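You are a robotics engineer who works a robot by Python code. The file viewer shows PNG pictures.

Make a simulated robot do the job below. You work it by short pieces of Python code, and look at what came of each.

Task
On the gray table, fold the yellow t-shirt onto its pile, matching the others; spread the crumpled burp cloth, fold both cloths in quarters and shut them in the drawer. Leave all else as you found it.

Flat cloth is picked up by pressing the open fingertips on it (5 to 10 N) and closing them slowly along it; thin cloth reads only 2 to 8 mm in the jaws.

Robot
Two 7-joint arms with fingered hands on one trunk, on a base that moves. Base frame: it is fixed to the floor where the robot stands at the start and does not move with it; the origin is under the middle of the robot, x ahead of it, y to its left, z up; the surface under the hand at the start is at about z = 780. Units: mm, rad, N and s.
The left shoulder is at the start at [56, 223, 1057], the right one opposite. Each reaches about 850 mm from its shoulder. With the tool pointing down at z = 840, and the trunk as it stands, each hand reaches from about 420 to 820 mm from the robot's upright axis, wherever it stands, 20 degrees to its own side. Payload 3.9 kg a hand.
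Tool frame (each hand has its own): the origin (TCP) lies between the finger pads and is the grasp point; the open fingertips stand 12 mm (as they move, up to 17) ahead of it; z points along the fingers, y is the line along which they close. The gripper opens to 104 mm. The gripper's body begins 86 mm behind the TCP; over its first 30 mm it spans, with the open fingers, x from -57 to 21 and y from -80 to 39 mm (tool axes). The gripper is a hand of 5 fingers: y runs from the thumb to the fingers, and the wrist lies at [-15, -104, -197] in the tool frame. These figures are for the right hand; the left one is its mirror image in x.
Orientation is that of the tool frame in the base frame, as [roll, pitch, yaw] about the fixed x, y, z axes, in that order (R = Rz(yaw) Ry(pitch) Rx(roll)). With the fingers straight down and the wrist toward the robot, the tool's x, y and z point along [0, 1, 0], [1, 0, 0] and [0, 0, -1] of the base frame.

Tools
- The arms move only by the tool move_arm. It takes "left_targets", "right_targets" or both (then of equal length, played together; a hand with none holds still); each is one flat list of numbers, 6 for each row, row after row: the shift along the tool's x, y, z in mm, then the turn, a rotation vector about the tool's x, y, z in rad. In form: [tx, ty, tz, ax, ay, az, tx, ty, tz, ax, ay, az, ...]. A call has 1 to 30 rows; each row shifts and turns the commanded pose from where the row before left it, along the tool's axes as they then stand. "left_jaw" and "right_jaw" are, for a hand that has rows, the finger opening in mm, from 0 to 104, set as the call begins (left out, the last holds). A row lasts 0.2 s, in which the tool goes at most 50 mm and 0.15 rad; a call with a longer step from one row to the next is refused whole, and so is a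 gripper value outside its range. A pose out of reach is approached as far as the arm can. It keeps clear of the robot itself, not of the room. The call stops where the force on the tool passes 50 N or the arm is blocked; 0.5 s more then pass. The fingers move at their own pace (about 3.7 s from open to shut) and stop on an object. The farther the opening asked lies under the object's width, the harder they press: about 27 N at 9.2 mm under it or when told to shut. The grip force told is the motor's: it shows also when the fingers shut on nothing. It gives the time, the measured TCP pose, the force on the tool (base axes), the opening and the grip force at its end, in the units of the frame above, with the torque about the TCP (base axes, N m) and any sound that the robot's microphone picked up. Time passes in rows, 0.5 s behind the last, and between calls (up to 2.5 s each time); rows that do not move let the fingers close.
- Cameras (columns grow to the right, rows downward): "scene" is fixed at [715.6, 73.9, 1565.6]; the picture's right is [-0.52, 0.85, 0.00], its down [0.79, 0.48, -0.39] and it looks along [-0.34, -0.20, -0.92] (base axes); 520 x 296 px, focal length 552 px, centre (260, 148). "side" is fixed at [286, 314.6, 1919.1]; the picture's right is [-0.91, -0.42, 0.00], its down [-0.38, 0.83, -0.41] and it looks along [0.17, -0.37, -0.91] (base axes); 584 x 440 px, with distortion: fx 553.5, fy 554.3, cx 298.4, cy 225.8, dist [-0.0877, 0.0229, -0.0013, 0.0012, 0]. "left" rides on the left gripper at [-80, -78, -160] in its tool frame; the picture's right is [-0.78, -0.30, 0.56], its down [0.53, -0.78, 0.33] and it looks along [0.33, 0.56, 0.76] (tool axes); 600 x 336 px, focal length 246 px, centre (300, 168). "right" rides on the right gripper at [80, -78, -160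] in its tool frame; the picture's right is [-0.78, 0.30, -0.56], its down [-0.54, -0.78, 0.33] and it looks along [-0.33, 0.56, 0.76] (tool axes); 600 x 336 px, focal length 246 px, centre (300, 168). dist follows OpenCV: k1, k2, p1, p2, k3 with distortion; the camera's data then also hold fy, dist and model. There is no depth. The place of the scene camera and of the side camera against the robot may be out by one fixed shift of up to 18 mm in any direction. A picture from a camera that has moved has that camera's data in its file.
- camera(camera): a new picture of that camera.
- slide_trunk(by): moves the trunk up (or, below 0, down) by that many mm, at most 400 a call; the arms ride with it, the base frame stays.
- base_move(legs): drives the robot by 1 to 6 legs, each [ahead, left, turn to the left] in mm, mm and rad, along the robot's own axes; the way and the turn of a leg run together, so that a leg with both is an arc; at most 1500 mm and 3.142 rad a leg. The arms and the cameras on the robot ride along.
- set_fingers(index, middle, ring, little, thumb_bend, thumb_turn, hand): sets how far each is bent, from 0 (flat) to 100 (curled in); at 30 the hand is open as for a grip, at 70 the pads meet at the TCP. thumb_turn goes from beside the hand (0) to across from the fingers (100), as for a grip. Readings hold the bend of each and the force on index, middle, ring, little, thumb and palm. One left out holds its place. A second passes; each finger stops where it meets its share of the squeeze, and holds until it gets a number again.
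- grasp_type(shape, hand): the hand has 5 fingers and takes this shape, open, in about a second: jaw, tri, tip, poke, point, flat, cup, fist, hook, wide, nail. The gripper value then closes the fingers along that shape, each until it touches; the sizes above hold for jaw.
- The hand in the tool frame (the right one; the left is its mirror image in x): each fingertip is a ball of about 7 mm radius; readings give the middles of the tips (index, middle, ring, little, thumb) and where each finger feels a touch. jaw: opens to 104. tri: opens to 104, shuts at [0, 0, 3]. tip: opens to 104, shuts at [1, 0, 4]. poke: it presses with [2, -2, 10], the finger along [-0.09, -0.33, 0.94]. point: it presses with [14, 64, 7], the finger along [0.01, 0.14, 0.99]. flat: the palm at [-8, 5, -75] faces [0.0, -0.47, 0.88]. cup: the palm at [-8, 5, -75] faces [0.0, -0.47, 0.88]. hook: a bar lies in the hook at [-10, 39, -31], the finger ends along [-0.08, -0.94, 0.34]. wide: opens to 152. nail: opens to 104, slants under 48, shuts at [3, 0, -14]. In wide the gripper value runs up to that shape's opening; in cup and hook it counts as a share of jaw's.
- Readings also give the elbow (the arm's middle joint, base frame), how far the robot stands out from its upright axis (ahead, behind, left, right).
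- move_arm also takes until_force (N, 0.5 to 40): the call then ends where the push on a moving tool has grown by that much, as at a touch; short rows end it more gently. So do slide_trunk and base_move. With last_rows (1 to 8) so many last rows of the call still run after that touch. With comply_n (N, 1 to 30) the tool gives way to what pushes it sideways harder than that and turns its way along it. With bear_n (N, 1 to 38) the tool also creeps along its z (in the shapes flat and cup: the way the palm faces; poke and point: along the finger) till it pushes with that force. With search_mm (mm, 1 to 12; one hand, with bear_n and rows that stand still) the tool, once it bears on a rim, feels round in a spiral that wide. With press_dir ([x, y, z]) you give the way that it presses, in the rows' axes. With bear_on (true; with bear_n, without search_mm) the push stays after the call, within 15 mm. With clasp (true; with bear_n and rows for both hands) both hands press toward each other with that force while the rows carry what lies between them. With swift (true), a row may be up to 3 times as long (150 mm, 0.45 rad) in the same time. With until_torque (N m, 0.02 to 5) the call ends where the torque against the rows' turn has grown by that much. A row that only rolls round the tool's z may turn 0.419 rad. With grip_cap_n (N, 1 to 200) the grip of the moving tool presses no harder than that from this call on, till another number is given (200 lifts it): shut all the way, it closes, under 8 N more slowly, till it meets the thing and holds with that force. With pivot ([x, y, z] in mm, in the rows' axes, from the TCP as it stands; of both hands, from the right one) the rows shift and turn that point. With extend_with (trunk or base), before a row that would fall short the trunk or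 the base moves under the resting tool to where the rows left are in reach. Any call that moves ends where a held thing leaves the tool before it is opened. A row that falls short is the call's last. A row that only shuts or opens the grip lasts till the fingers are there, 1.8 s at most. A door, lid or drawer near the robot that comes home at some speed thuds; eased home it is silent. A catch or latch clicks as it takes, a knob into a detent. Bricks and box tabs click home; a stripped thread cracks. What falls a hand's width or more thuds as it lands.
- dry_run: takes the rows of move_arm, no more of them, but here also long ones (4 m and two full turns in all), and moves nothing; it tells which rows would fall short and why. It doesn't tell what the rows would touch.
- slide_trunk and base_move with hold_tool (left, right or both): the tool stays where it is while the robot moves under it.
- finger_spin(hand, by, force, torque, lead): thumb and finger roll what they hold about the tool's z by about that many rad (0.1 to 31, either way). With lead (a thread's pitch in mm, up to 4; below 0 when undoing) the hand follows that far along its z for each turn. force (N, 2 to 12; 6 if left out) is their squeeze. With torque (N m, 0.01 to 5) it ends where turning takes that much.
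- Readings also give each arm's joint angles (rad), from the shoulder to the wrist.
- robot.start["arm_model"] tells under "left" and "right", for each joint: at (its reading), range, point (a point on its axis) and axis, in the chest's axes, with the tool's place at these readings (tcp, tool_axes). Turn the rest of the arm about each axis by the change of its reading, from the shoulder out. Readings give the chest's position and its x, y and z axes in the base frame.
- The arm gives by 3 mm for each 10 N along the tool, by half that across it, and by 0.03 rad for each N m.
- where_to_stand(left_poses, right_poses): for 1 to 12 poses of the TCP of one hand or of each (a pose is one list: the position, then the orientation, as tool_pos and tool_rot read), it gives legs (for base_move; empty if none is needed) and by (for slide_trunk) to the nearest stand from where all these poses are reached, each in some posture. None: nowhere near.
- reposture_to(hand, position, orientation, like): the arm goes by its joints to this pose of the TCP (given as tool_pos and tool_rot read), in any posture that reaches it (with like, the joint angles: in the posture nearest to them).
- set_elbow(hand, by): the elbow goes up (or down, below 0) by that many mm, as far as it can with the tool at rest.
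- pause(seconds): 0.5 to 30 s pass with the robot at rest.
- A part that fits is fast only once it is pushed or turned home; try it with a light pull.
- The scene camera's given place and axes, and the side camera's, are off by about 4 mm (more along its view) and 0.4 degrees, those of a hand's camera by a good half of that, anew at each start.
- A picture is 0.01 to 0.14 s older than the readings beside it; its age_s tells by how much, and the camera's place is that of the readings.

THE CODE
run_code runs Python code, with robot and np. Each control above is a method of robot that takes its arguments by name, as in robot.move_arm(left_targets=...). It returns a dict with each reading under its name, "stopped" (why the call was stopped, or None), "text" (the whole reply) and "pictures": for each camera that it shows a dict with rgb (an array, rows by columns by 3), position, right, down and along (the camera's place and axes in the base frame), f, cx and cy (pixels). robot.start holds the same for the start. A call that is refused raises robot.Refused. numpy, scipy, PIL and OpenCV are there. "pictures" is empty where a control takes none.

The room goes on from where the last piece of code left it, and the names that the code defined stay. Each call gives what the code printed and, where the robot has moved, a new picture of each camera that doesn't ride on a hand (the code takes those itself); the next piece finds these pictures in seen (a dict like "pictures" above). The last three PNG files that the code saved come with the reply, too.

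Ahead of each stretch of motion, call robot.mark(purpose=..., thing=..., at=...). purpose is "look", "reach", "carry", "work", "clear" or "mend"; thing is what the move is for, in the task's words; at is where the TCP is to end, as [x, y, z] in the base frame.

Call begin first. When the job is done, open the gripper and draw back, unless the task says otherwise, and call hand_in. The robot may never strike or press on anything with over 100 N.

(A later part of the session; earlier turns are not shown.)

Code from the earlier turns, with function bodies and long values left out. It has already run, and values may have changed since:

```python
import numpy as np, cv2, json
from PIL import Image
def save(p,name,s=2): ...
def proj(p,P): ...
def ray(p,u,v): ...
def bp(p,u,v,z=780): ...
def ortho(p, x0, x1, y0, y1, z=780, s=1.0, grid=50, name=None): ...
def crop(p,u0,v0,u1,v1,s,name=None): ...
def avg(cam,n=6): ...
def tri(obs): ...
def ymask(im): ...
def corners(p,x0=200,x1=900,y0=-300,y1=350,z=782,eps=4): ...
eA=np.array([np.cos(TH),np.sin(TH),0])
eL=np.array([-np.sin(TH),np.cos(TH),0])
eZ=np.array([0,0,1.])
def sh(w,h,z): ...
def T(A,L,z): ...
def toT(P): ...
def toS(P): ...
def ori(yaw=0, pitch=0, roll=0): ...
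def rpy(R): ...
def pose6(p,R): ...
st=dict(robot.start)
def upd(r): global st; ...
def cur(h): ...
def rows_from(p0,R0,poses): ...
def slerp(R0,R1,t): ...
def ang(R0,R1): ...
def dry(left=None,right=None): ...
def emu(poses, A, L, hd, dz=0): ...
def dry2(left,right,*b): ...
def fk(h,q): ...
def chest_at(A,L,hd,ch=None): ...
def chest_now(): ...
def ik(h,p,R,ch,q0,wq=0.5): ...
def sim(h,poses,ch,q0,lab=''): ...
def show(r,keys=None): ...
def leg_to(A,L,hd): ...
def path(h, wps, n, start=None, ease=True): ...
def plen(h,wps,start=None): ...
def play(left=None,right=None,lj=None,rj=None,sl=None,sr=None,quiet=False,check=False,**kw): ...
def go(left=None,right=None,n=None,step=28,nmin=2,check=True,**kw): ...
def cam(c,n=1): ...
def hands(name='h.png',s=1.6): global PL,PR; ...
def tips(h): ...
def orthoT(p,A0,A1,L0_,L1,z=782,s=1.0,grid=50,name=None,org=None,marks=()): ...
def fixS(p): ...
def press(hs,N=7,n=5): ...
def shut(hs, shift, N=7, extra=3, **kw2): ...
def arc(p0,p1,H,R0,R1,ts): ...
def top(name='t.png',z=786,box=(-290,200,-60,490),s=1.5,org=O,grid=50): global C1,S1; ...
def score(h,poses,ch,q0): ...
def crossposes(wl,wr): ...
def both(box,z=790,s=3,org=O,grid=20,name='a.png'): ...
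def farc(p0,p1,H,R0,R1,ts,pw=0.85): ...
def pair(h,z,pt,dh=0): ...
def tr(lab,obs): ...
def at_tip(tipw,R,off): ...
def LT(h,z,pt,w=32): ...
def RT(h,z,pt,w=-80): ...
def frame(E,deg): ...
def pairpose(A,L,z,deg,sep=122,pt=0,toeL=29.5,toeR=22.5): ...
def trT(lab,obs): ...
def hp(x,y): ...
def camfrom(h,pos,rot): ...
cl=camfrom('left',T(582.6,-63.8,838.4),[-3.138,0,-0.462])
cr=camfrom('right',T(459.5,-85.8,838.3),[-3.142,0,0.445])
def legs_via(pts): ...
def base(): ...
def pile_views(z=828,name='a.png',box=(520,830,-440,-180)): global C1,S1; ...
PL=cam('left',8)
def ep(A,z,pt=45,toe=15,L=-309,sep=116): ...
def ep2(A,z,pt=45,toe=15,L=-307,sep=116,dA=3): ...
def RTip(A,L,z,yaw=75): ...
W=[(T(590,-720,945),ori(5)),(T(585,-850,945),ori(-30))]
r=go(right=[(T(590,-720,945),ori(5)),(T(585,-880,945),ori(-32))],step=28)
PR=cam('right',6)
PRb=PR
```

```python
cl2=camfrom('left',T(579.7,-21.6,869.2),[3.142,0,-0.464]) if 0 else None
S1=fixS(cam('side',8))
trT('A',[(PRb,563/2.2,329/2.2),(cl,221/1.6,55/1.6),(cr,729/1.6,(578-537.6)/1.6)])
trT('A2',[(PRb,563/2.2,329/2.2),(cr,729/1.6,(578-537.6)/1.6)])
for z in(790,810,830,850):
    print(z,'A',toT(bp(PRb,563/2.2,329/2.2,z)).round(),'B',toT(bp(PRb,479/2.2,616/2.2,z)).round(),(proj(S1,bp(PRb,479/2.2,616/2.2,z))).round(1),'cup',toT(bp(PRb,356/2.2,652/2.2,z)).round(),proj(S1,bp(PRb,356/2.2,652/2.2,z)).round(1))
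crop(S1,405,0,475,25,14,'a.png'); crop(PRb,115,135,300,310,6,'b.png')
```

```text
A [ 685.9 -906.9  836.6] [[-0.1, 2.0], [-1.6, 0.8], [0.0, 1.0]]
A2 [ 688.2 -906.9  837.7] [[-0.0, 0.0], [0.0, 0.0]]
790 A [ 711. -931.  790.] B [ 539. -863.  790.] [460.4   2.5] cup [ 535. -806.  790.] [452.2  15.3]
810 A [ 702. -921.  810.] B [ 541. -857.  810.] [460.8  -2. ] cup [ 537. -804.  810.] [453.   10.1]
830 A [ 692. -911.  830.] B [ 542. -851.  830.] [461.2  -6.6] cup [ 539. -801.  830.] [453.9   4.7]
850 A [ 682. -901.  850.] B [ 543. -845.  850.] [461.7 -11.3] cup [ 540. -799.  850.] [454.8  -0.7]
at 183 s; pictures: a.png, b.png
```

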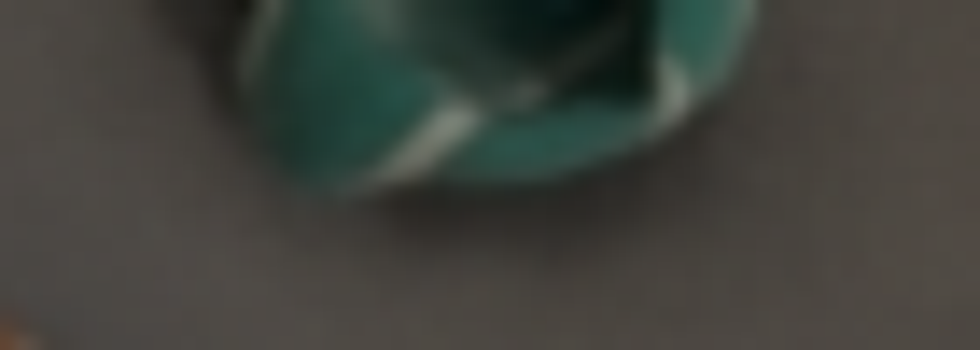

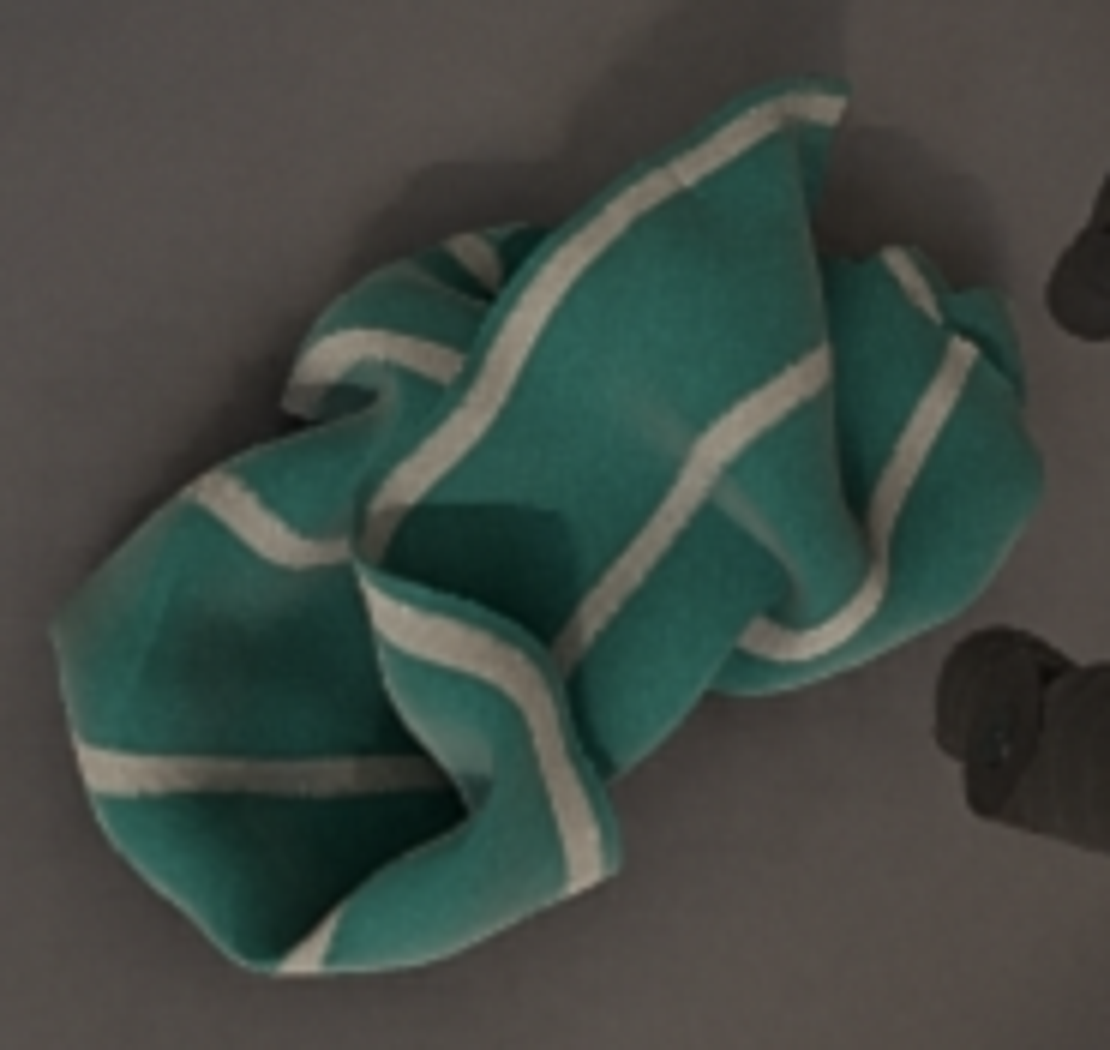

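```python
robot.mark(purpose='reach',thing='burp cloth',at=T(678,-897,828).tolist())
W=[(T(672,-897,885),ori(-62))]
q=sim('right',W+[(T(678,-897,825),ori(-62))],chest_now(),st['right_joint angles'])
r=go(right=W,step=26,rj=46)
PR=cam('right',6); PRc=PR; save(PR,'a.png',2.2)
Image.fromarray(np.hstack([orthoT(p,600,730,-970,-830,z=836,s=5,grid=10,marks=tips('right')) for p in(PRb,PRc)])).save('b.png')
```

```text
r [ 672. -897.  885.] q [ 1.82  0.52 -1.67  0.82  1.04 -1.41  1.34] err 0 0.00 elb [ 310. -855. 1078.] wr [ 610. -812. 1082.]
 r [ 678. -897.  825.] q [ 1.72  0.49 -1.69  0.76  1.02 -1.31  1.38] err 0 0.00 elb [ 316. -847. 1049.] wr [ 616. -812. 1022.]
t 184.9 stopped: None
  left T [ 640.6 -354.   905.2] S [ 112.1 -259.7] rot [3.136, -0.002, 0.744] F [0.0, -0.2, -0.4] w 25.0 gf 0.0 ff [0.0, 0.0, 0.0, 0.1, 0.0, 0.0] elb [ 346.  -67. 1078.]
  right T [ 671.  -897.2  884.4] S [ 142.5 -803. ] rot [-3.135, 0.003, 0.304] F [-0.7, -0.2, -0.4] w 44.7 gf 0.1 ff [0.0, 0.0, 0.0, 0.0, 0.0, 0.0] elb [ 308. -858. 1077.]
   right joints allow a turn about the tool's z of [0.349, -1.571]
at 185 s; pictures: scene, side, a.png, b.png
```

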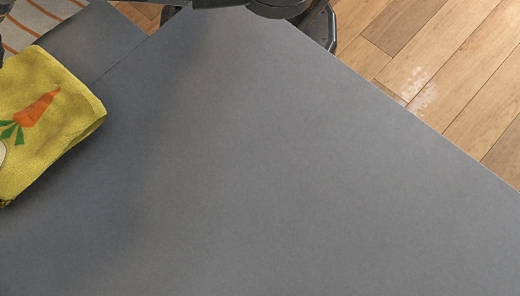

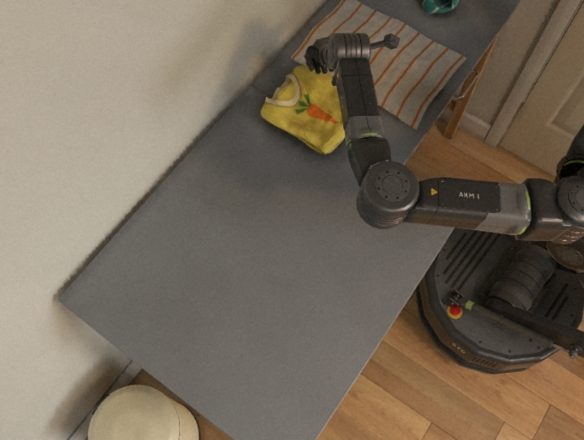

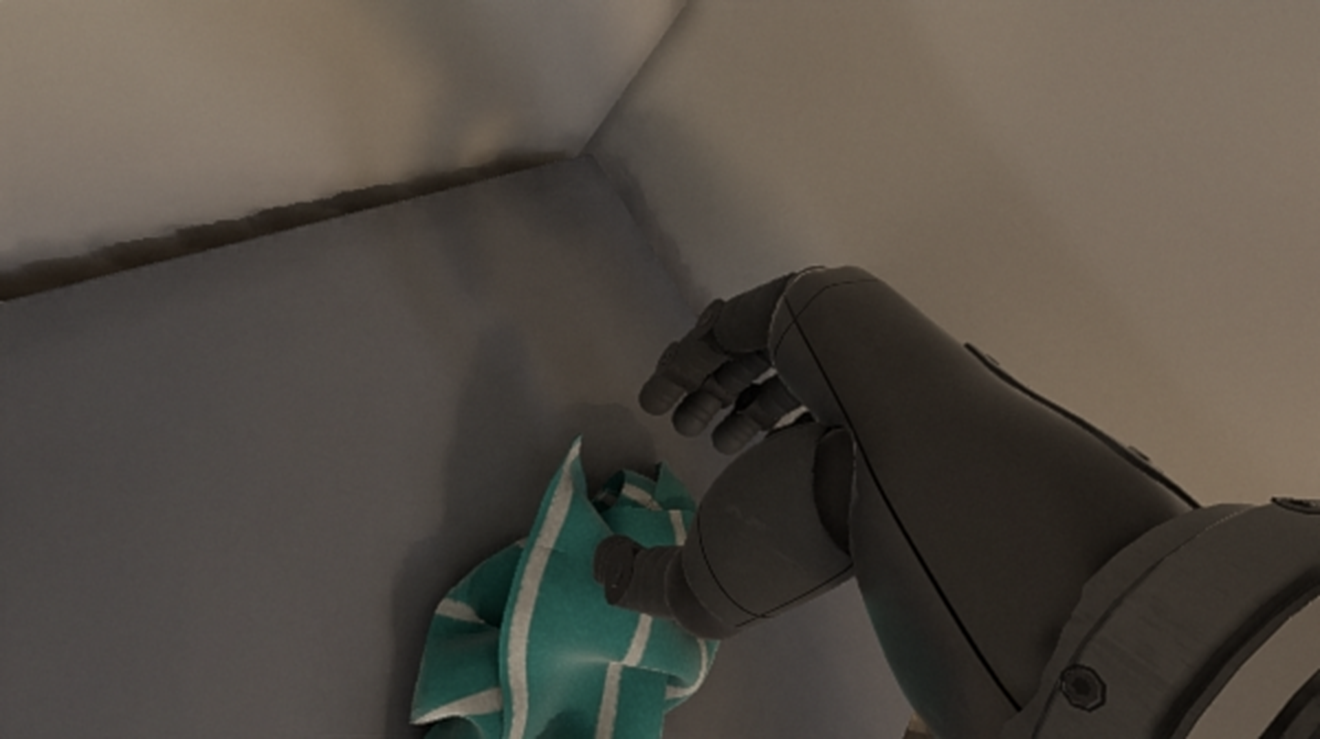

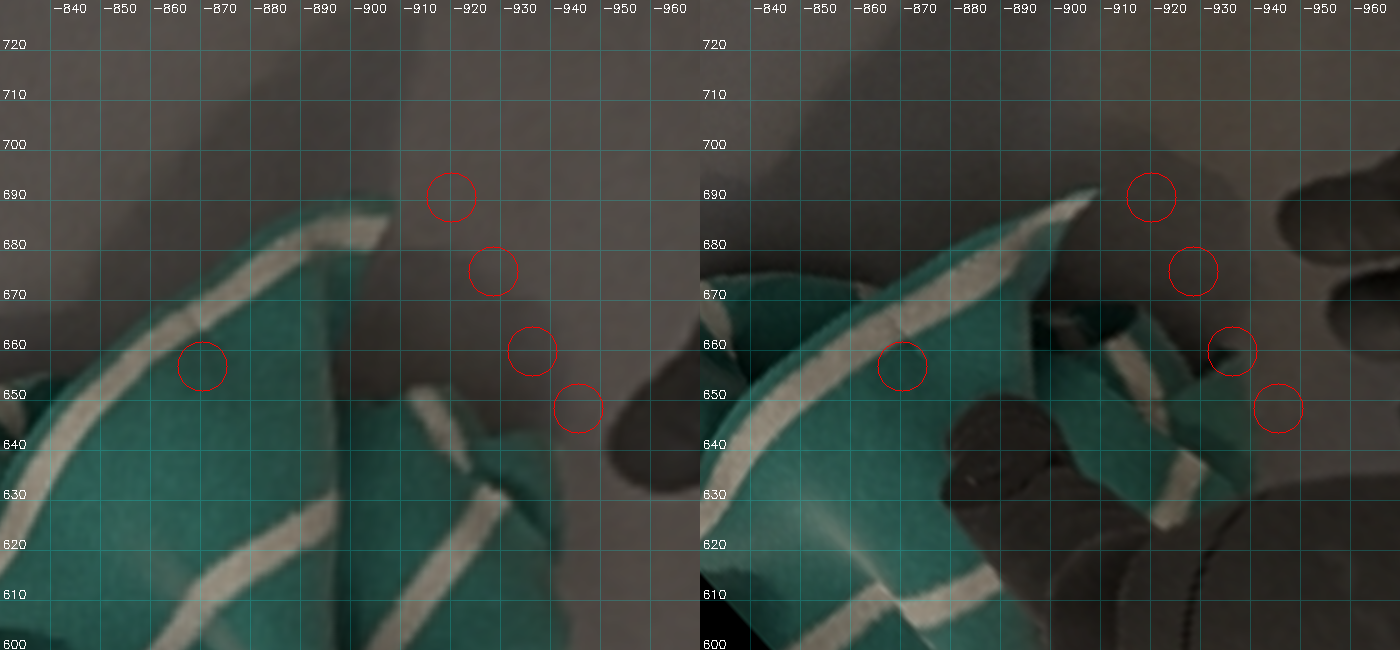

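```python
for pt in(-8,-12,-16,-20):
    R=ori(-55,pt); g=at_tip(T(669,-884,839),R,[0,-26,3]); print(pt,toT(g[0]).round(),toT(g[0]+R@[-2,26,4]).round())
    r=dry2(None,[(g[0]+eZ*30,R),g])
```

```text
-8 [ 684. -905.  838.] [ 697. -927.  831.]
() every row is in reach
-12 [ 684. -905.  837.] [ 696. -927.  827.]
() every row is in reach
-16 [ 684. -905.  835.] [ 696. -926.  824.]
() right hand would fall short: row 1, 2 (row 1: the arm is stretched; short by 6.0 mm and 0.07 rad; the last pose is in reach with the trunk moved by -50.0 mm; with extend_with the robot looks for a place from which the rows are in reach)
-20 [ 684. -905.  833.] [ 695. -925.  820.]
() right hand would fall short: row 1, 2 (row 1: the arm is stretched; short by 10.0 mm and 0.122 rad; the last pose is in reach with the trunk moved by -100.0 mm; with extend_with the robot looks for a place from which the rows are in reach)
at 185 s; pictures: scene, side
```

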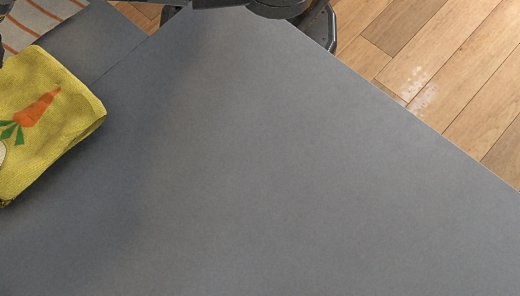

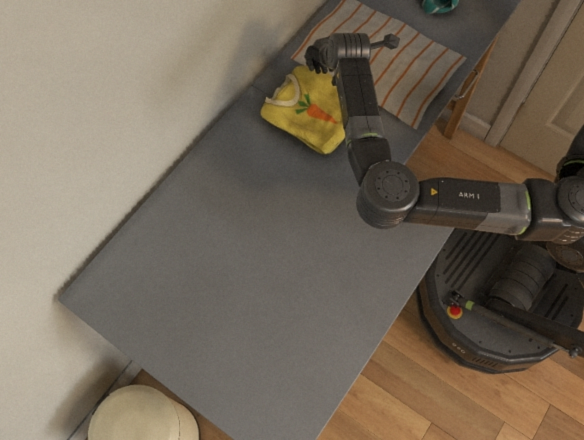

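```python
print([toT(cur(h)[0]).round() for h in('left','right')])
R=ori(-55,-12); g=at_tip(T(667,-883,840),R,[0,-26,3])
r=go(right=[(g[0]+eZ*22,R),g],n=6,rj=38)
PR=cam('right',5); save(PR,'a.png',2.2); print([toT(t).round() for t in tips('right')])
```

```text
[array([ 641., -354.,  905.]), array([ 671., -897.,  884.])]
t 186.7 stopped: None
  left T [ 640.7 -353.9  905.2] S [ 112.2 -259.6] rot [3.136, -0.002, 0.744] F [0.1, -0.1, -0.2] w 25.0 gf 0.1 ff [0.0, 0.0, 0.1, 0.1, 0.0, 0.0] elb [ 346.  -67. 1078.]
  right T [ 683.5 -904.7  837.2] S [ 155.  -810.4] rot [-2.937, 0.003, 0.425] F [0.2, 0.0, 0.0] w 37.2 gf 0.0 ff [0.0, 0.0, 0.0, 0.1, 0.0, 0.0] elb [ 335. -805. 1054.]
   right joints allow a turn about the tool's z of [0.0, -0.873]
[array([ 702., -922.,  828.]), array([ 689., -931.,  828.]), array([ 676., -943.,  832.]), array([ 665., -954.,  843.]), array([ 668., -882.,  840.])]
at 187 s; pictures: scene, side, a.png
```

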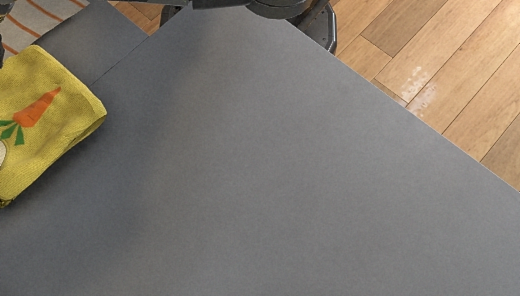

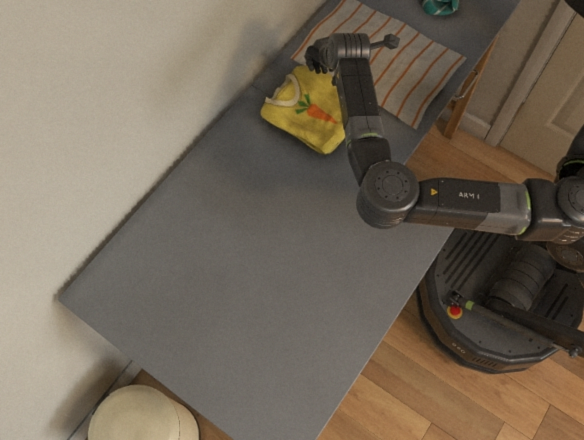

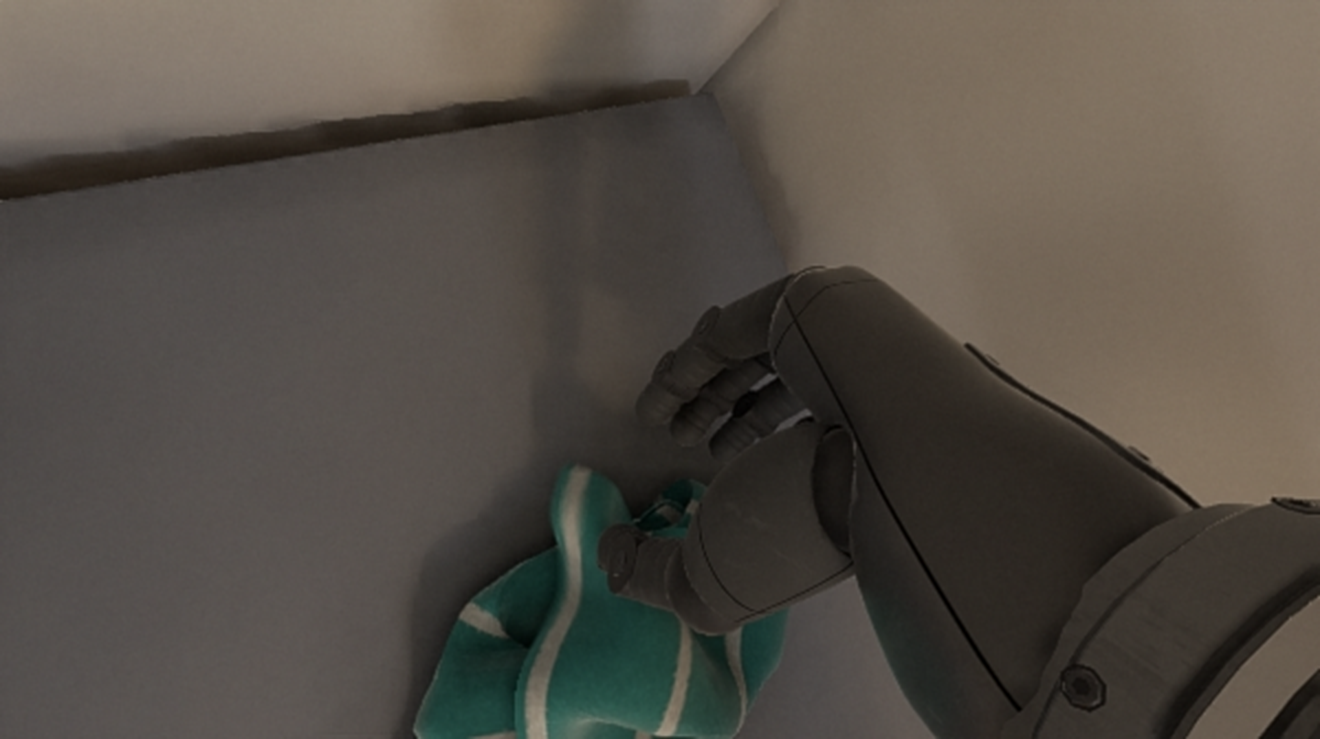

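```python
R=ori(-55,0); g=at_tip(T(671,-884,793),R,[0,-26,3])
r=go(right=[g],n=6,quiet=True)
r=press(['right'],N=7,n=4)
PR=cam('right',5); save(PR,'a.png',2.2); print([toT(t).round() for t in tips('right')])
orthoT(PR,600,730,-970,-830,z=786,s=5,grid=10,marks=tips('right'),name='b.png')
```

```text
t 190.0 stopped: None
  left T [ 640.3 -353.4  905.2] S [ 111.8 -259.2] rot [3.136, -0.002, 0.744] F [0.3, 0.0, -0.4] w 25.0 gf 0.2 ff [0.1, 0.1, 0.0, 0.0, 0.0, 0.1] elb [ 346.  -68. 1078.]
  right T [ 684.9 -905.5  792.9] S [ 156.3 -811.2] rot [-3.138, -0.007, 0.424] F [-0.8, 0.3, 6.6] w 37.7 gf 0.1 ff [0.5, 0.0, 0.0, 0.1, 0.0, 0.1] elb [ 311. -853. 1034.]
   left_mean force [0.1, -0.01, -0.3]
   right_mean force [-0.35, 0.31, 2.87]
   right_touch [[9.8, 26.9, 12.0], None, None, None, None]
   right joints allow a turn about the tool's z of [0.349, -1.222]
[array([ 704., -924.,  789.]), array([ 691., -933.,  789.]), array([ 678., -944.,  793.]), array([ 666., -954.,  804.]), array([ 670., -883.,  790.])]
at 190 s; pictures: scene, side, a.png, b.png
```

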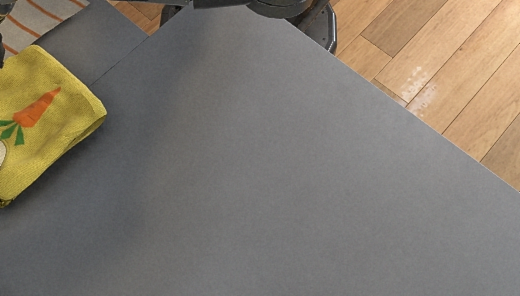

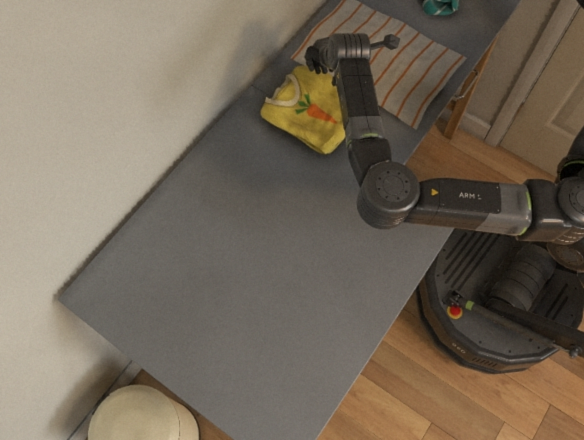

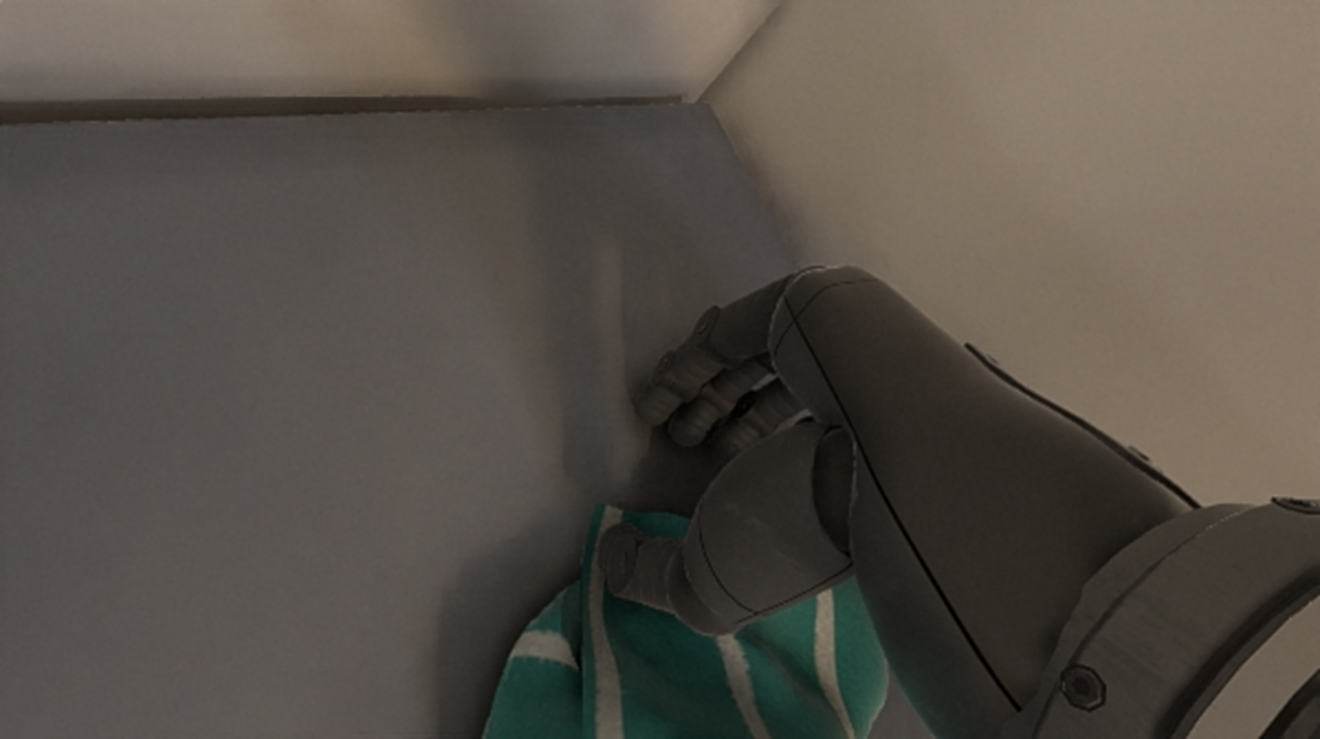

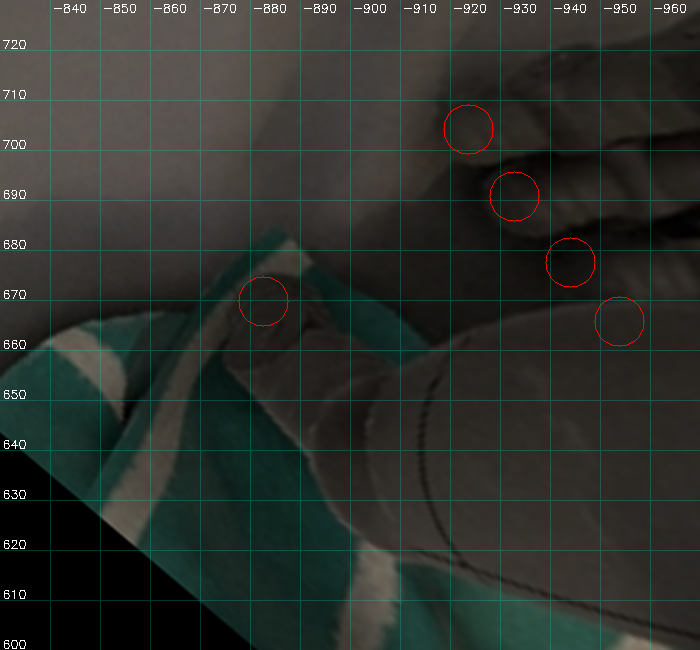

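```python
R=ori(-42,0); g=at_tip(T(673,-889,792),R,[6,26,4])
p0=cur('right')[0]
r=go(right=[(p0+eZ*14,ori(-53)),(g[0]+eZ*14,R),g],n=7,quiet=True)
r=press(['right'],N=7,n=3)
PR=cam('right',5); save(PR,'a.png',2.2); print([toT(t).round() for t in tips('right')])
orthoT(PR,590,720,-960,-820,z=786,s=5,grid=10,marks=tips('right'),name='b.png')
```

```text
t 192.7 stopped: None
  left T [ 640.4 -353.6  905.3] S [ 111.8 -259.4] rot [3.136, -0.002, 0.744] F [0.1, -0.1, -0.3] w 25.0 gf 0.0 ff [0.1, 0.0, 0.0, 0.1, 0.0, 0.1] elb [ 346.  -68. 1078.]
  right T [ 649.3 -875.9  794.1] S [ 120.8 -781.7] rot [-3.138, 0.007, 0.658] F [0.2, -0.2, 6.7] w 36.9 gf 0.1 ff [0.0, 0.0, 0.1, 0.0, 0.0, 0.1] elb [ 273. -903. 1038.]
   left_mean force [0.15, -0.09, -0.31]
   right_mean force [0.03, -0.01, 4.78]
   right joints allow a turn about the tool's z of [0.873, -1.571]
[array([ 672., -889.,  790.]), array([ 661., -901.,  790.]), array([ 651., -915.,  794.]), array([ 642., -927.,  806.]), array([ 629., -857.,  791.])]
at 193 s; pictures: scene, side, a.png, b.png
```

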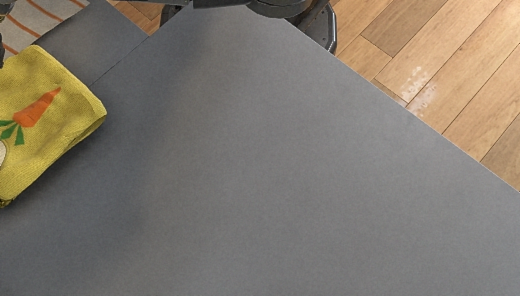

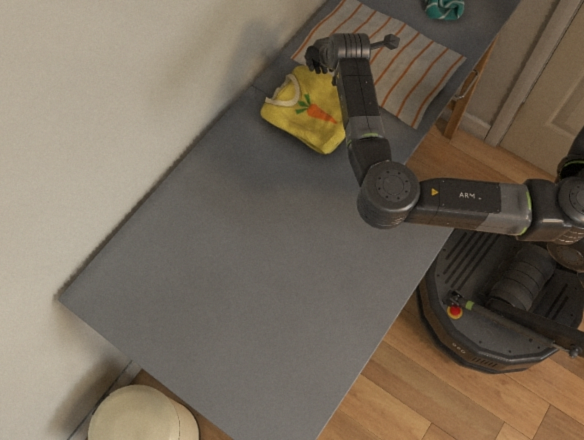

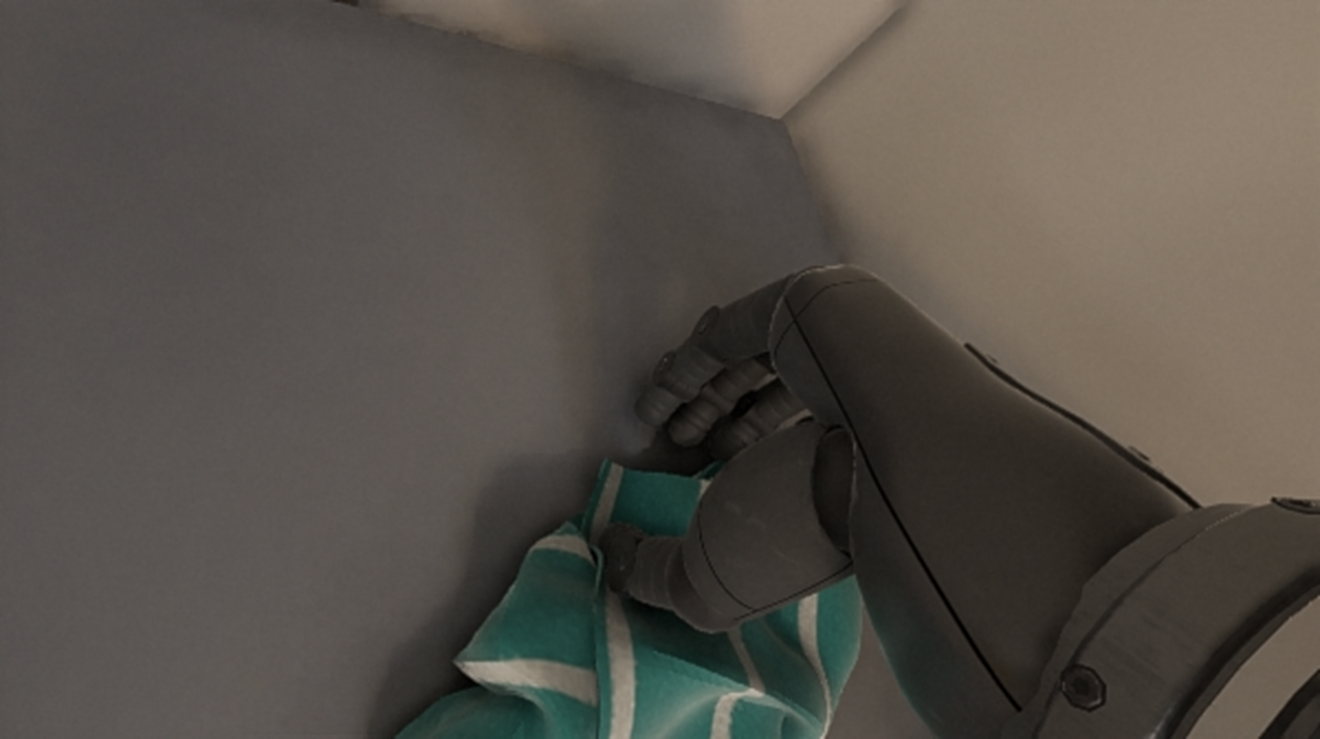

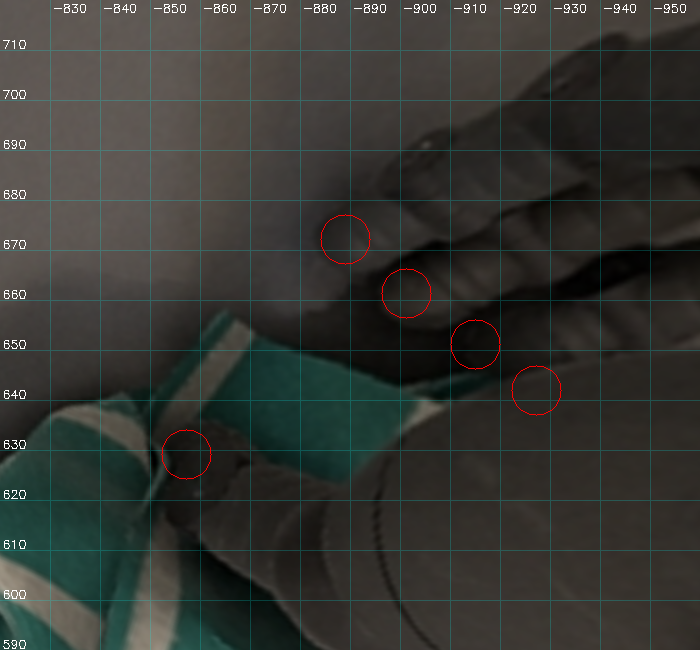

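```python
r=shut(['right'],{'right':-17},N=6)
PRx=cam('right',3)
p0,R0=cur('right')
robot.mark(purpose='carry',thing='burp cloth',at=T(560,100,1100).tolist())
r=go(right=[(p0+eZ*80-eA*15+eL*10,R0)],n=6)
PR=cam('right',3); im=Image.fromarray(np.vstack([PRx['rgb'],PR['rgb']])); im.resize((960,1075),Image.LANCZOS).save('a.png')
```

```text
t 195.1 stopped: None
  left T [ 640.4 -353.9  905.5] S [ 111.9 -259.7] rot [3.136, -0.002, 0.744] F [0.2, -0.1, -0.3] w 25.0 gf 0.0 ff [0.0, 0.0, 0.1, 0.0, 0.1, 0.1] elb [ 346.  -68. 1078.]
  right T [ 636.8 -865.6  794.7] S [ 108.3 -771.4] rot [3.14, 0.003, 0.66] F [-0.1, -0.6, 5.6] w 0.0 gf 26.7 ff [0.0, 0.0, 0.0, 0.1, 0.0, 0.0] elb [ 267. -912. 1039.]
   left_mean force [0.15, -0.11, -0.31]
   right_mean force [0.29, -0.57, 5.37]
   right joints allow a turn about the tool's z of [1.047, -1.571]
t 197.0 stopped: None
  left T [ 640.8 -354.3  905.1] S [ 112.3 -260. ] rot [3.136, -0.002, 0.744] F [0.0, 0.0, -0.3] w 25.0 gf 0.1 ff [0.0, 0.0, 0.0, 0.0, 0.1, 0.1] elb [ 346.  -68. 1078.]
  right T [ 621.7 -855.3  871.1] S [  93.2 -761.1] rot [-3.14, 0.007, 0.658] F [-0.2, 0.1, -0.4] w 0.0 gf 27.0 ff [0.1, 0.0, 0.0, 0.1, 0.0, 0.0] elb [ 256. -922. 1072.]
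   right joints allow a turn about the tool's z of [1.222, -1.92]
at 197 s; pictures: scene, side, a.png
```

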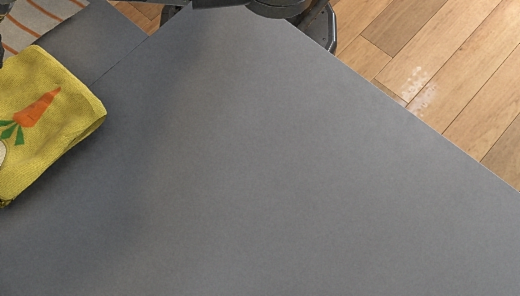

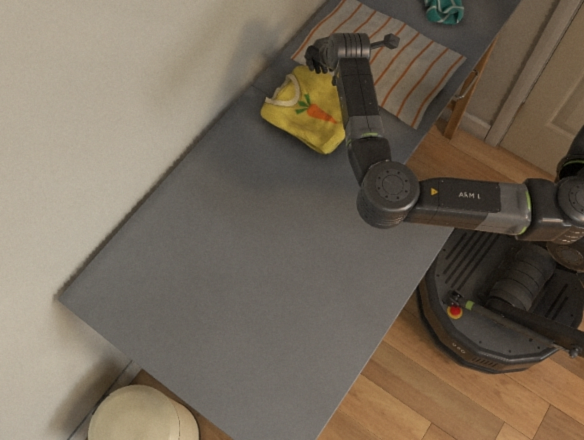

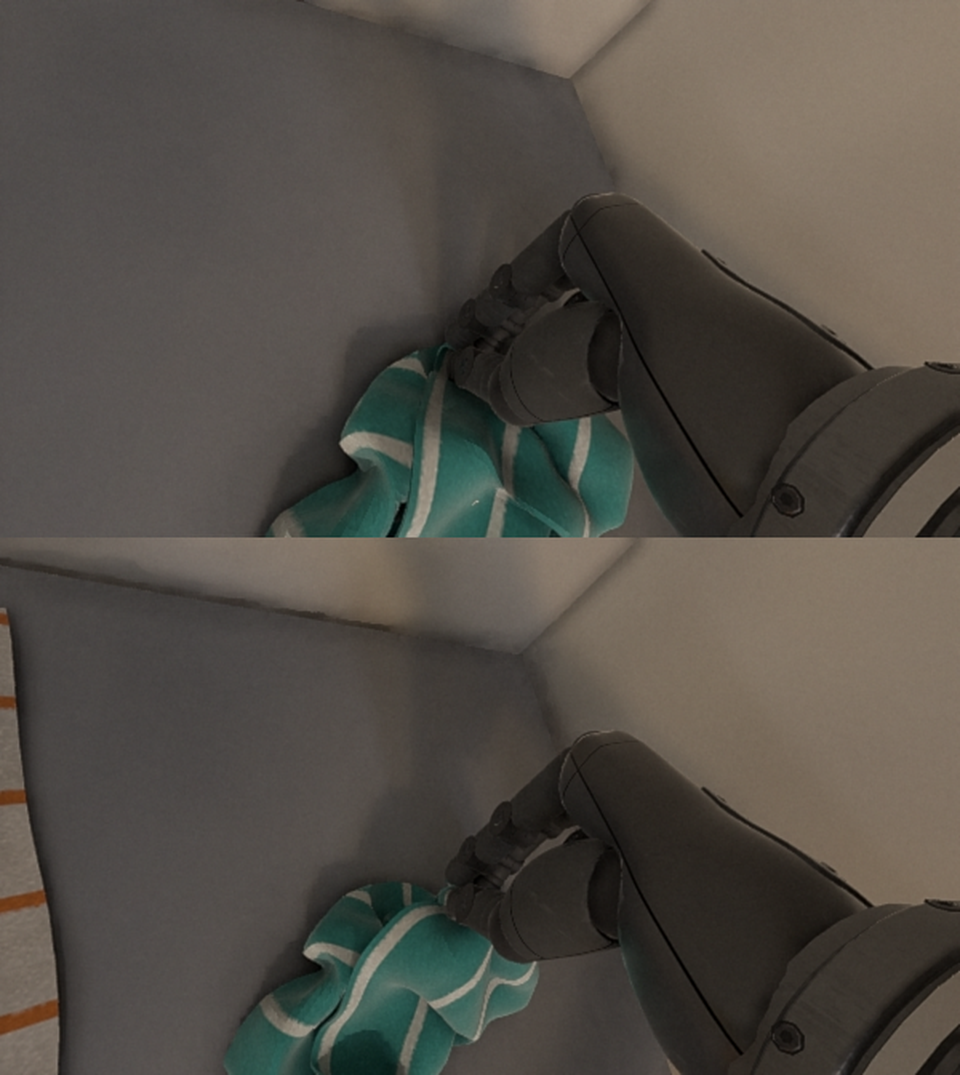

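```python
W=[(T(612,-845,1000),ori(-36,14)),(T(612,-825,1130),ori(-26,34)),(T(615,-800,1215),ori(-15,45))]
q=sim('right',W,chest_now(),st['right_joint angles'])
r=go(right=W[:2],step=24)
PR=cam('right',3); save(PR,'a.png',1.8)
```

```text
r [ 612. -845. 1000.] q [ 1.99  0.84 -1.61  1.57  0.9  -1.45  1.27] err 0 0.00 elb [ 234. -935. 1115.] wr [ 483. -770. 1166.]
 r [ 612. -825. 1130.] q [ 2.15  0.89 -1.56  1.72  0.73 -1.37  1.19] err 0 0.00 elb [ 212. -944. 1145.] wr [ 429. -752. 1235.]
 r [ 615. -800. 1215.] q [ 2.22  0.91 -1.5   1.71  0.72 -1.17  1.07] err 0 0.00 elb [ 201. -946. 1158.] wr [ 405. -759. 1281.]
t 199.6 stopped: None
  left T [ 640.7 -354.2  905.2] S [ 112.1 -259.9] rot [3.136, -0.002, 0.744] F [0.2, -0.1, -0.4] w 25.0 gf 0.1 ff [0.0, 0.0, 0.0, 0.0, 0.0, 0.1] elb [ 346.  -68. 1077.]
  right T [ 611.7 -824.8 1129.5] S [  83.1 -730.6] rot [2.545, -0.001, 0.935] F [-0.8, 0.4, -0.6] w 0.0 gf 27.0 ff [0.1, 0.0, 0.0, 0.0, 0.0, 0.0] elb [ 210. -945. 1145.]
   right joints allow a turn about the tool's z of [2.269, -2.618]
at 200 s; pictures: scene, side, a.png
```

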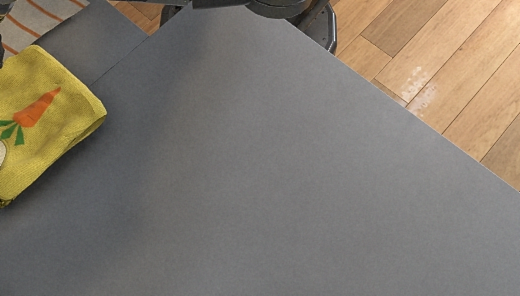

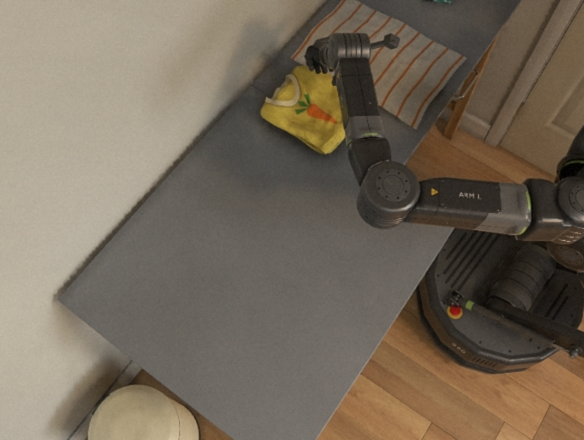

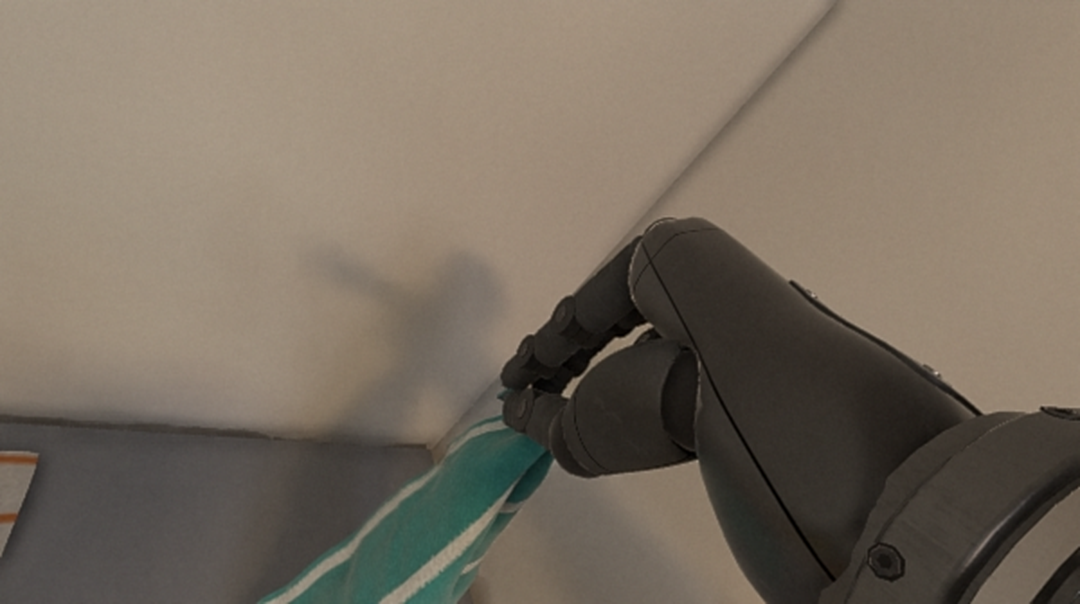

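```python
r=go(right=[(T(615,-795,1215),ori(-12,44)),(T(612,-745,1260),ori(0,48))],left=[(T(610,-400,960),ori(-42,12)),(T(560,-470,1010),ori(-50,30))],step=22,lj=50)
hands(); S1=fixS(cam('side',5))
```

```text
t 205.0 stopped: None
  left T [ 560.6 -468.5 1010.2] S [  32.  -374.2] rot [2.62, 0.002, 0.512] F [0.2, -0.3, -0.4] w 48.9 gf 0.1 ff [0.1, 0.1, 0.1, 0.1, 0.0, 0.1] elb [ 328.  -42. 1072.]
  right T [ 612.5 -744.7 1259.6] S [  83.9 -650.4] rot [2.307, -0.002, 1.388] F [-0.2, 0.7, -0.5] w 0.0 gf 26.8 ff [0.0, 0.1, 0.0, 0.0, 0.1, 0.1] elb [ 204. -941. 1165.]
   left joints allow a turn about the tool's z of [0.175, -2.618]
   right joints allow a turn about the tool's z of [2.618, -2.094]
at 206 s; pictures: scene, side, h.png
```

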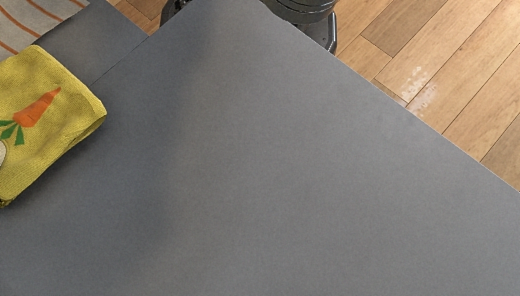

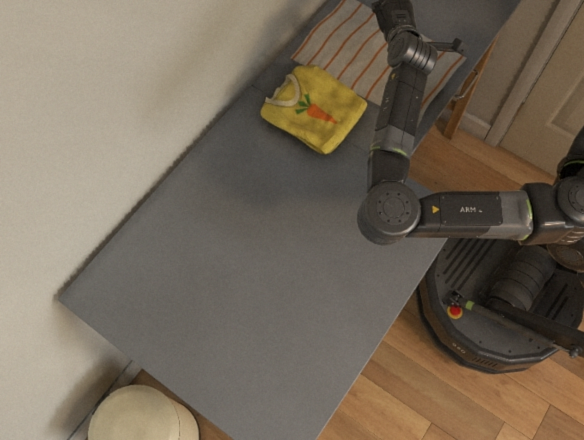

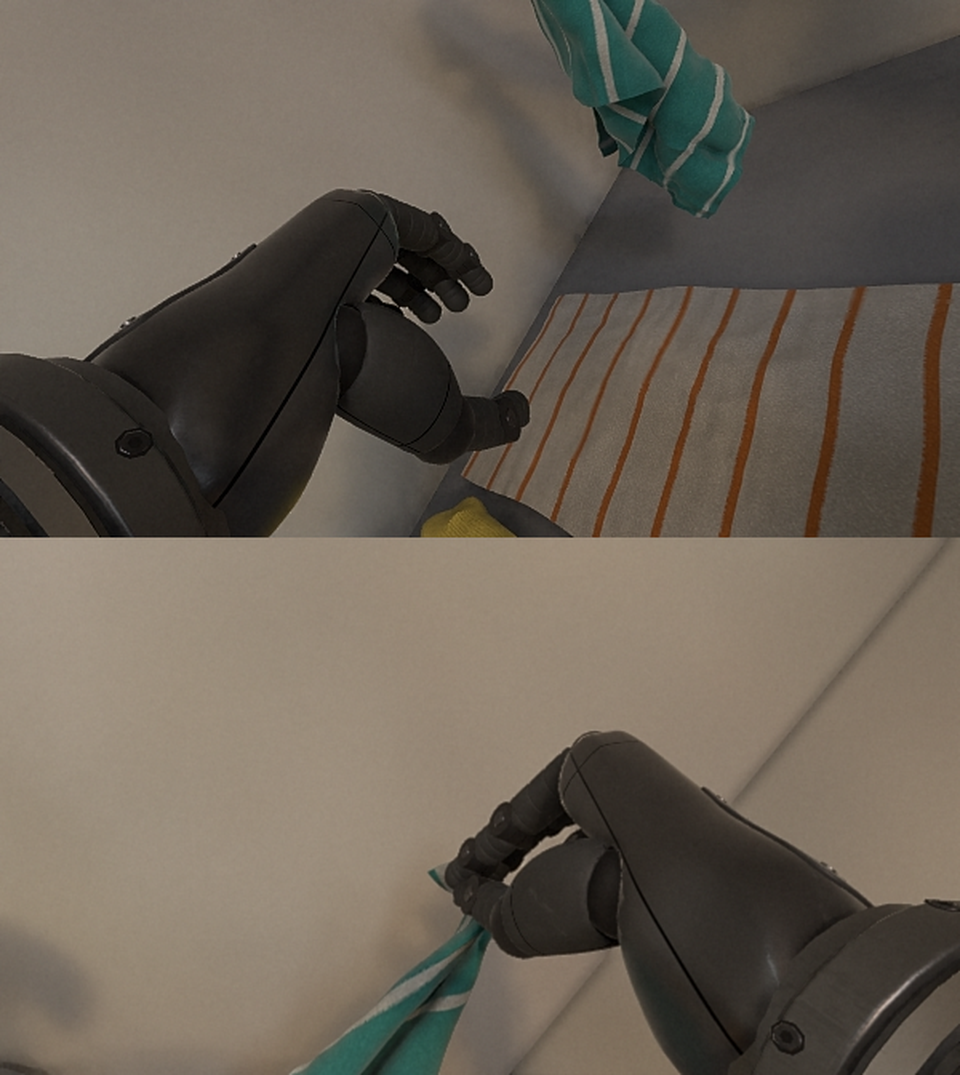

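```python
robot.mark(purpose='carry',thing='burp cloth',at=T(590,-150,1260).tolist())
PLa=PL
r=robot.base_move(legs=legs_via([(-52,-370,-4),(-50,80,0)])); show(r); print(base())
hands(); S1=fixS(cam('side',6)); C1=cam('scene',6)
```

```text
t 209.2 stopped: None
  left T [ 517.6  118.8 1009.4] S [-10.9 213.1] rot [2.621, 0.002, 0.594] F [0.0, -0.1, -0.4] w 48.9 gf 0.1 ff [0.0, 0.0, 0.0, 0.0, 0.1, 0.1] elb [ 251.  527. 1072.]
  right T [ 592.3 -152.3 1258.3] S [ 63.7 -58.1] rot [2.309, -0.003, 1.468] F [-0.8, 1.0, -0.2] w 0.0 gf 27.3 ff [0.0, 0.0, 0.0, 0.0, 0.0, 0.1] elb [ 201. -380. 1165.]
[-47.4  84.8  -0.4]
at 210 s; pictures: scene, side, h.png
```

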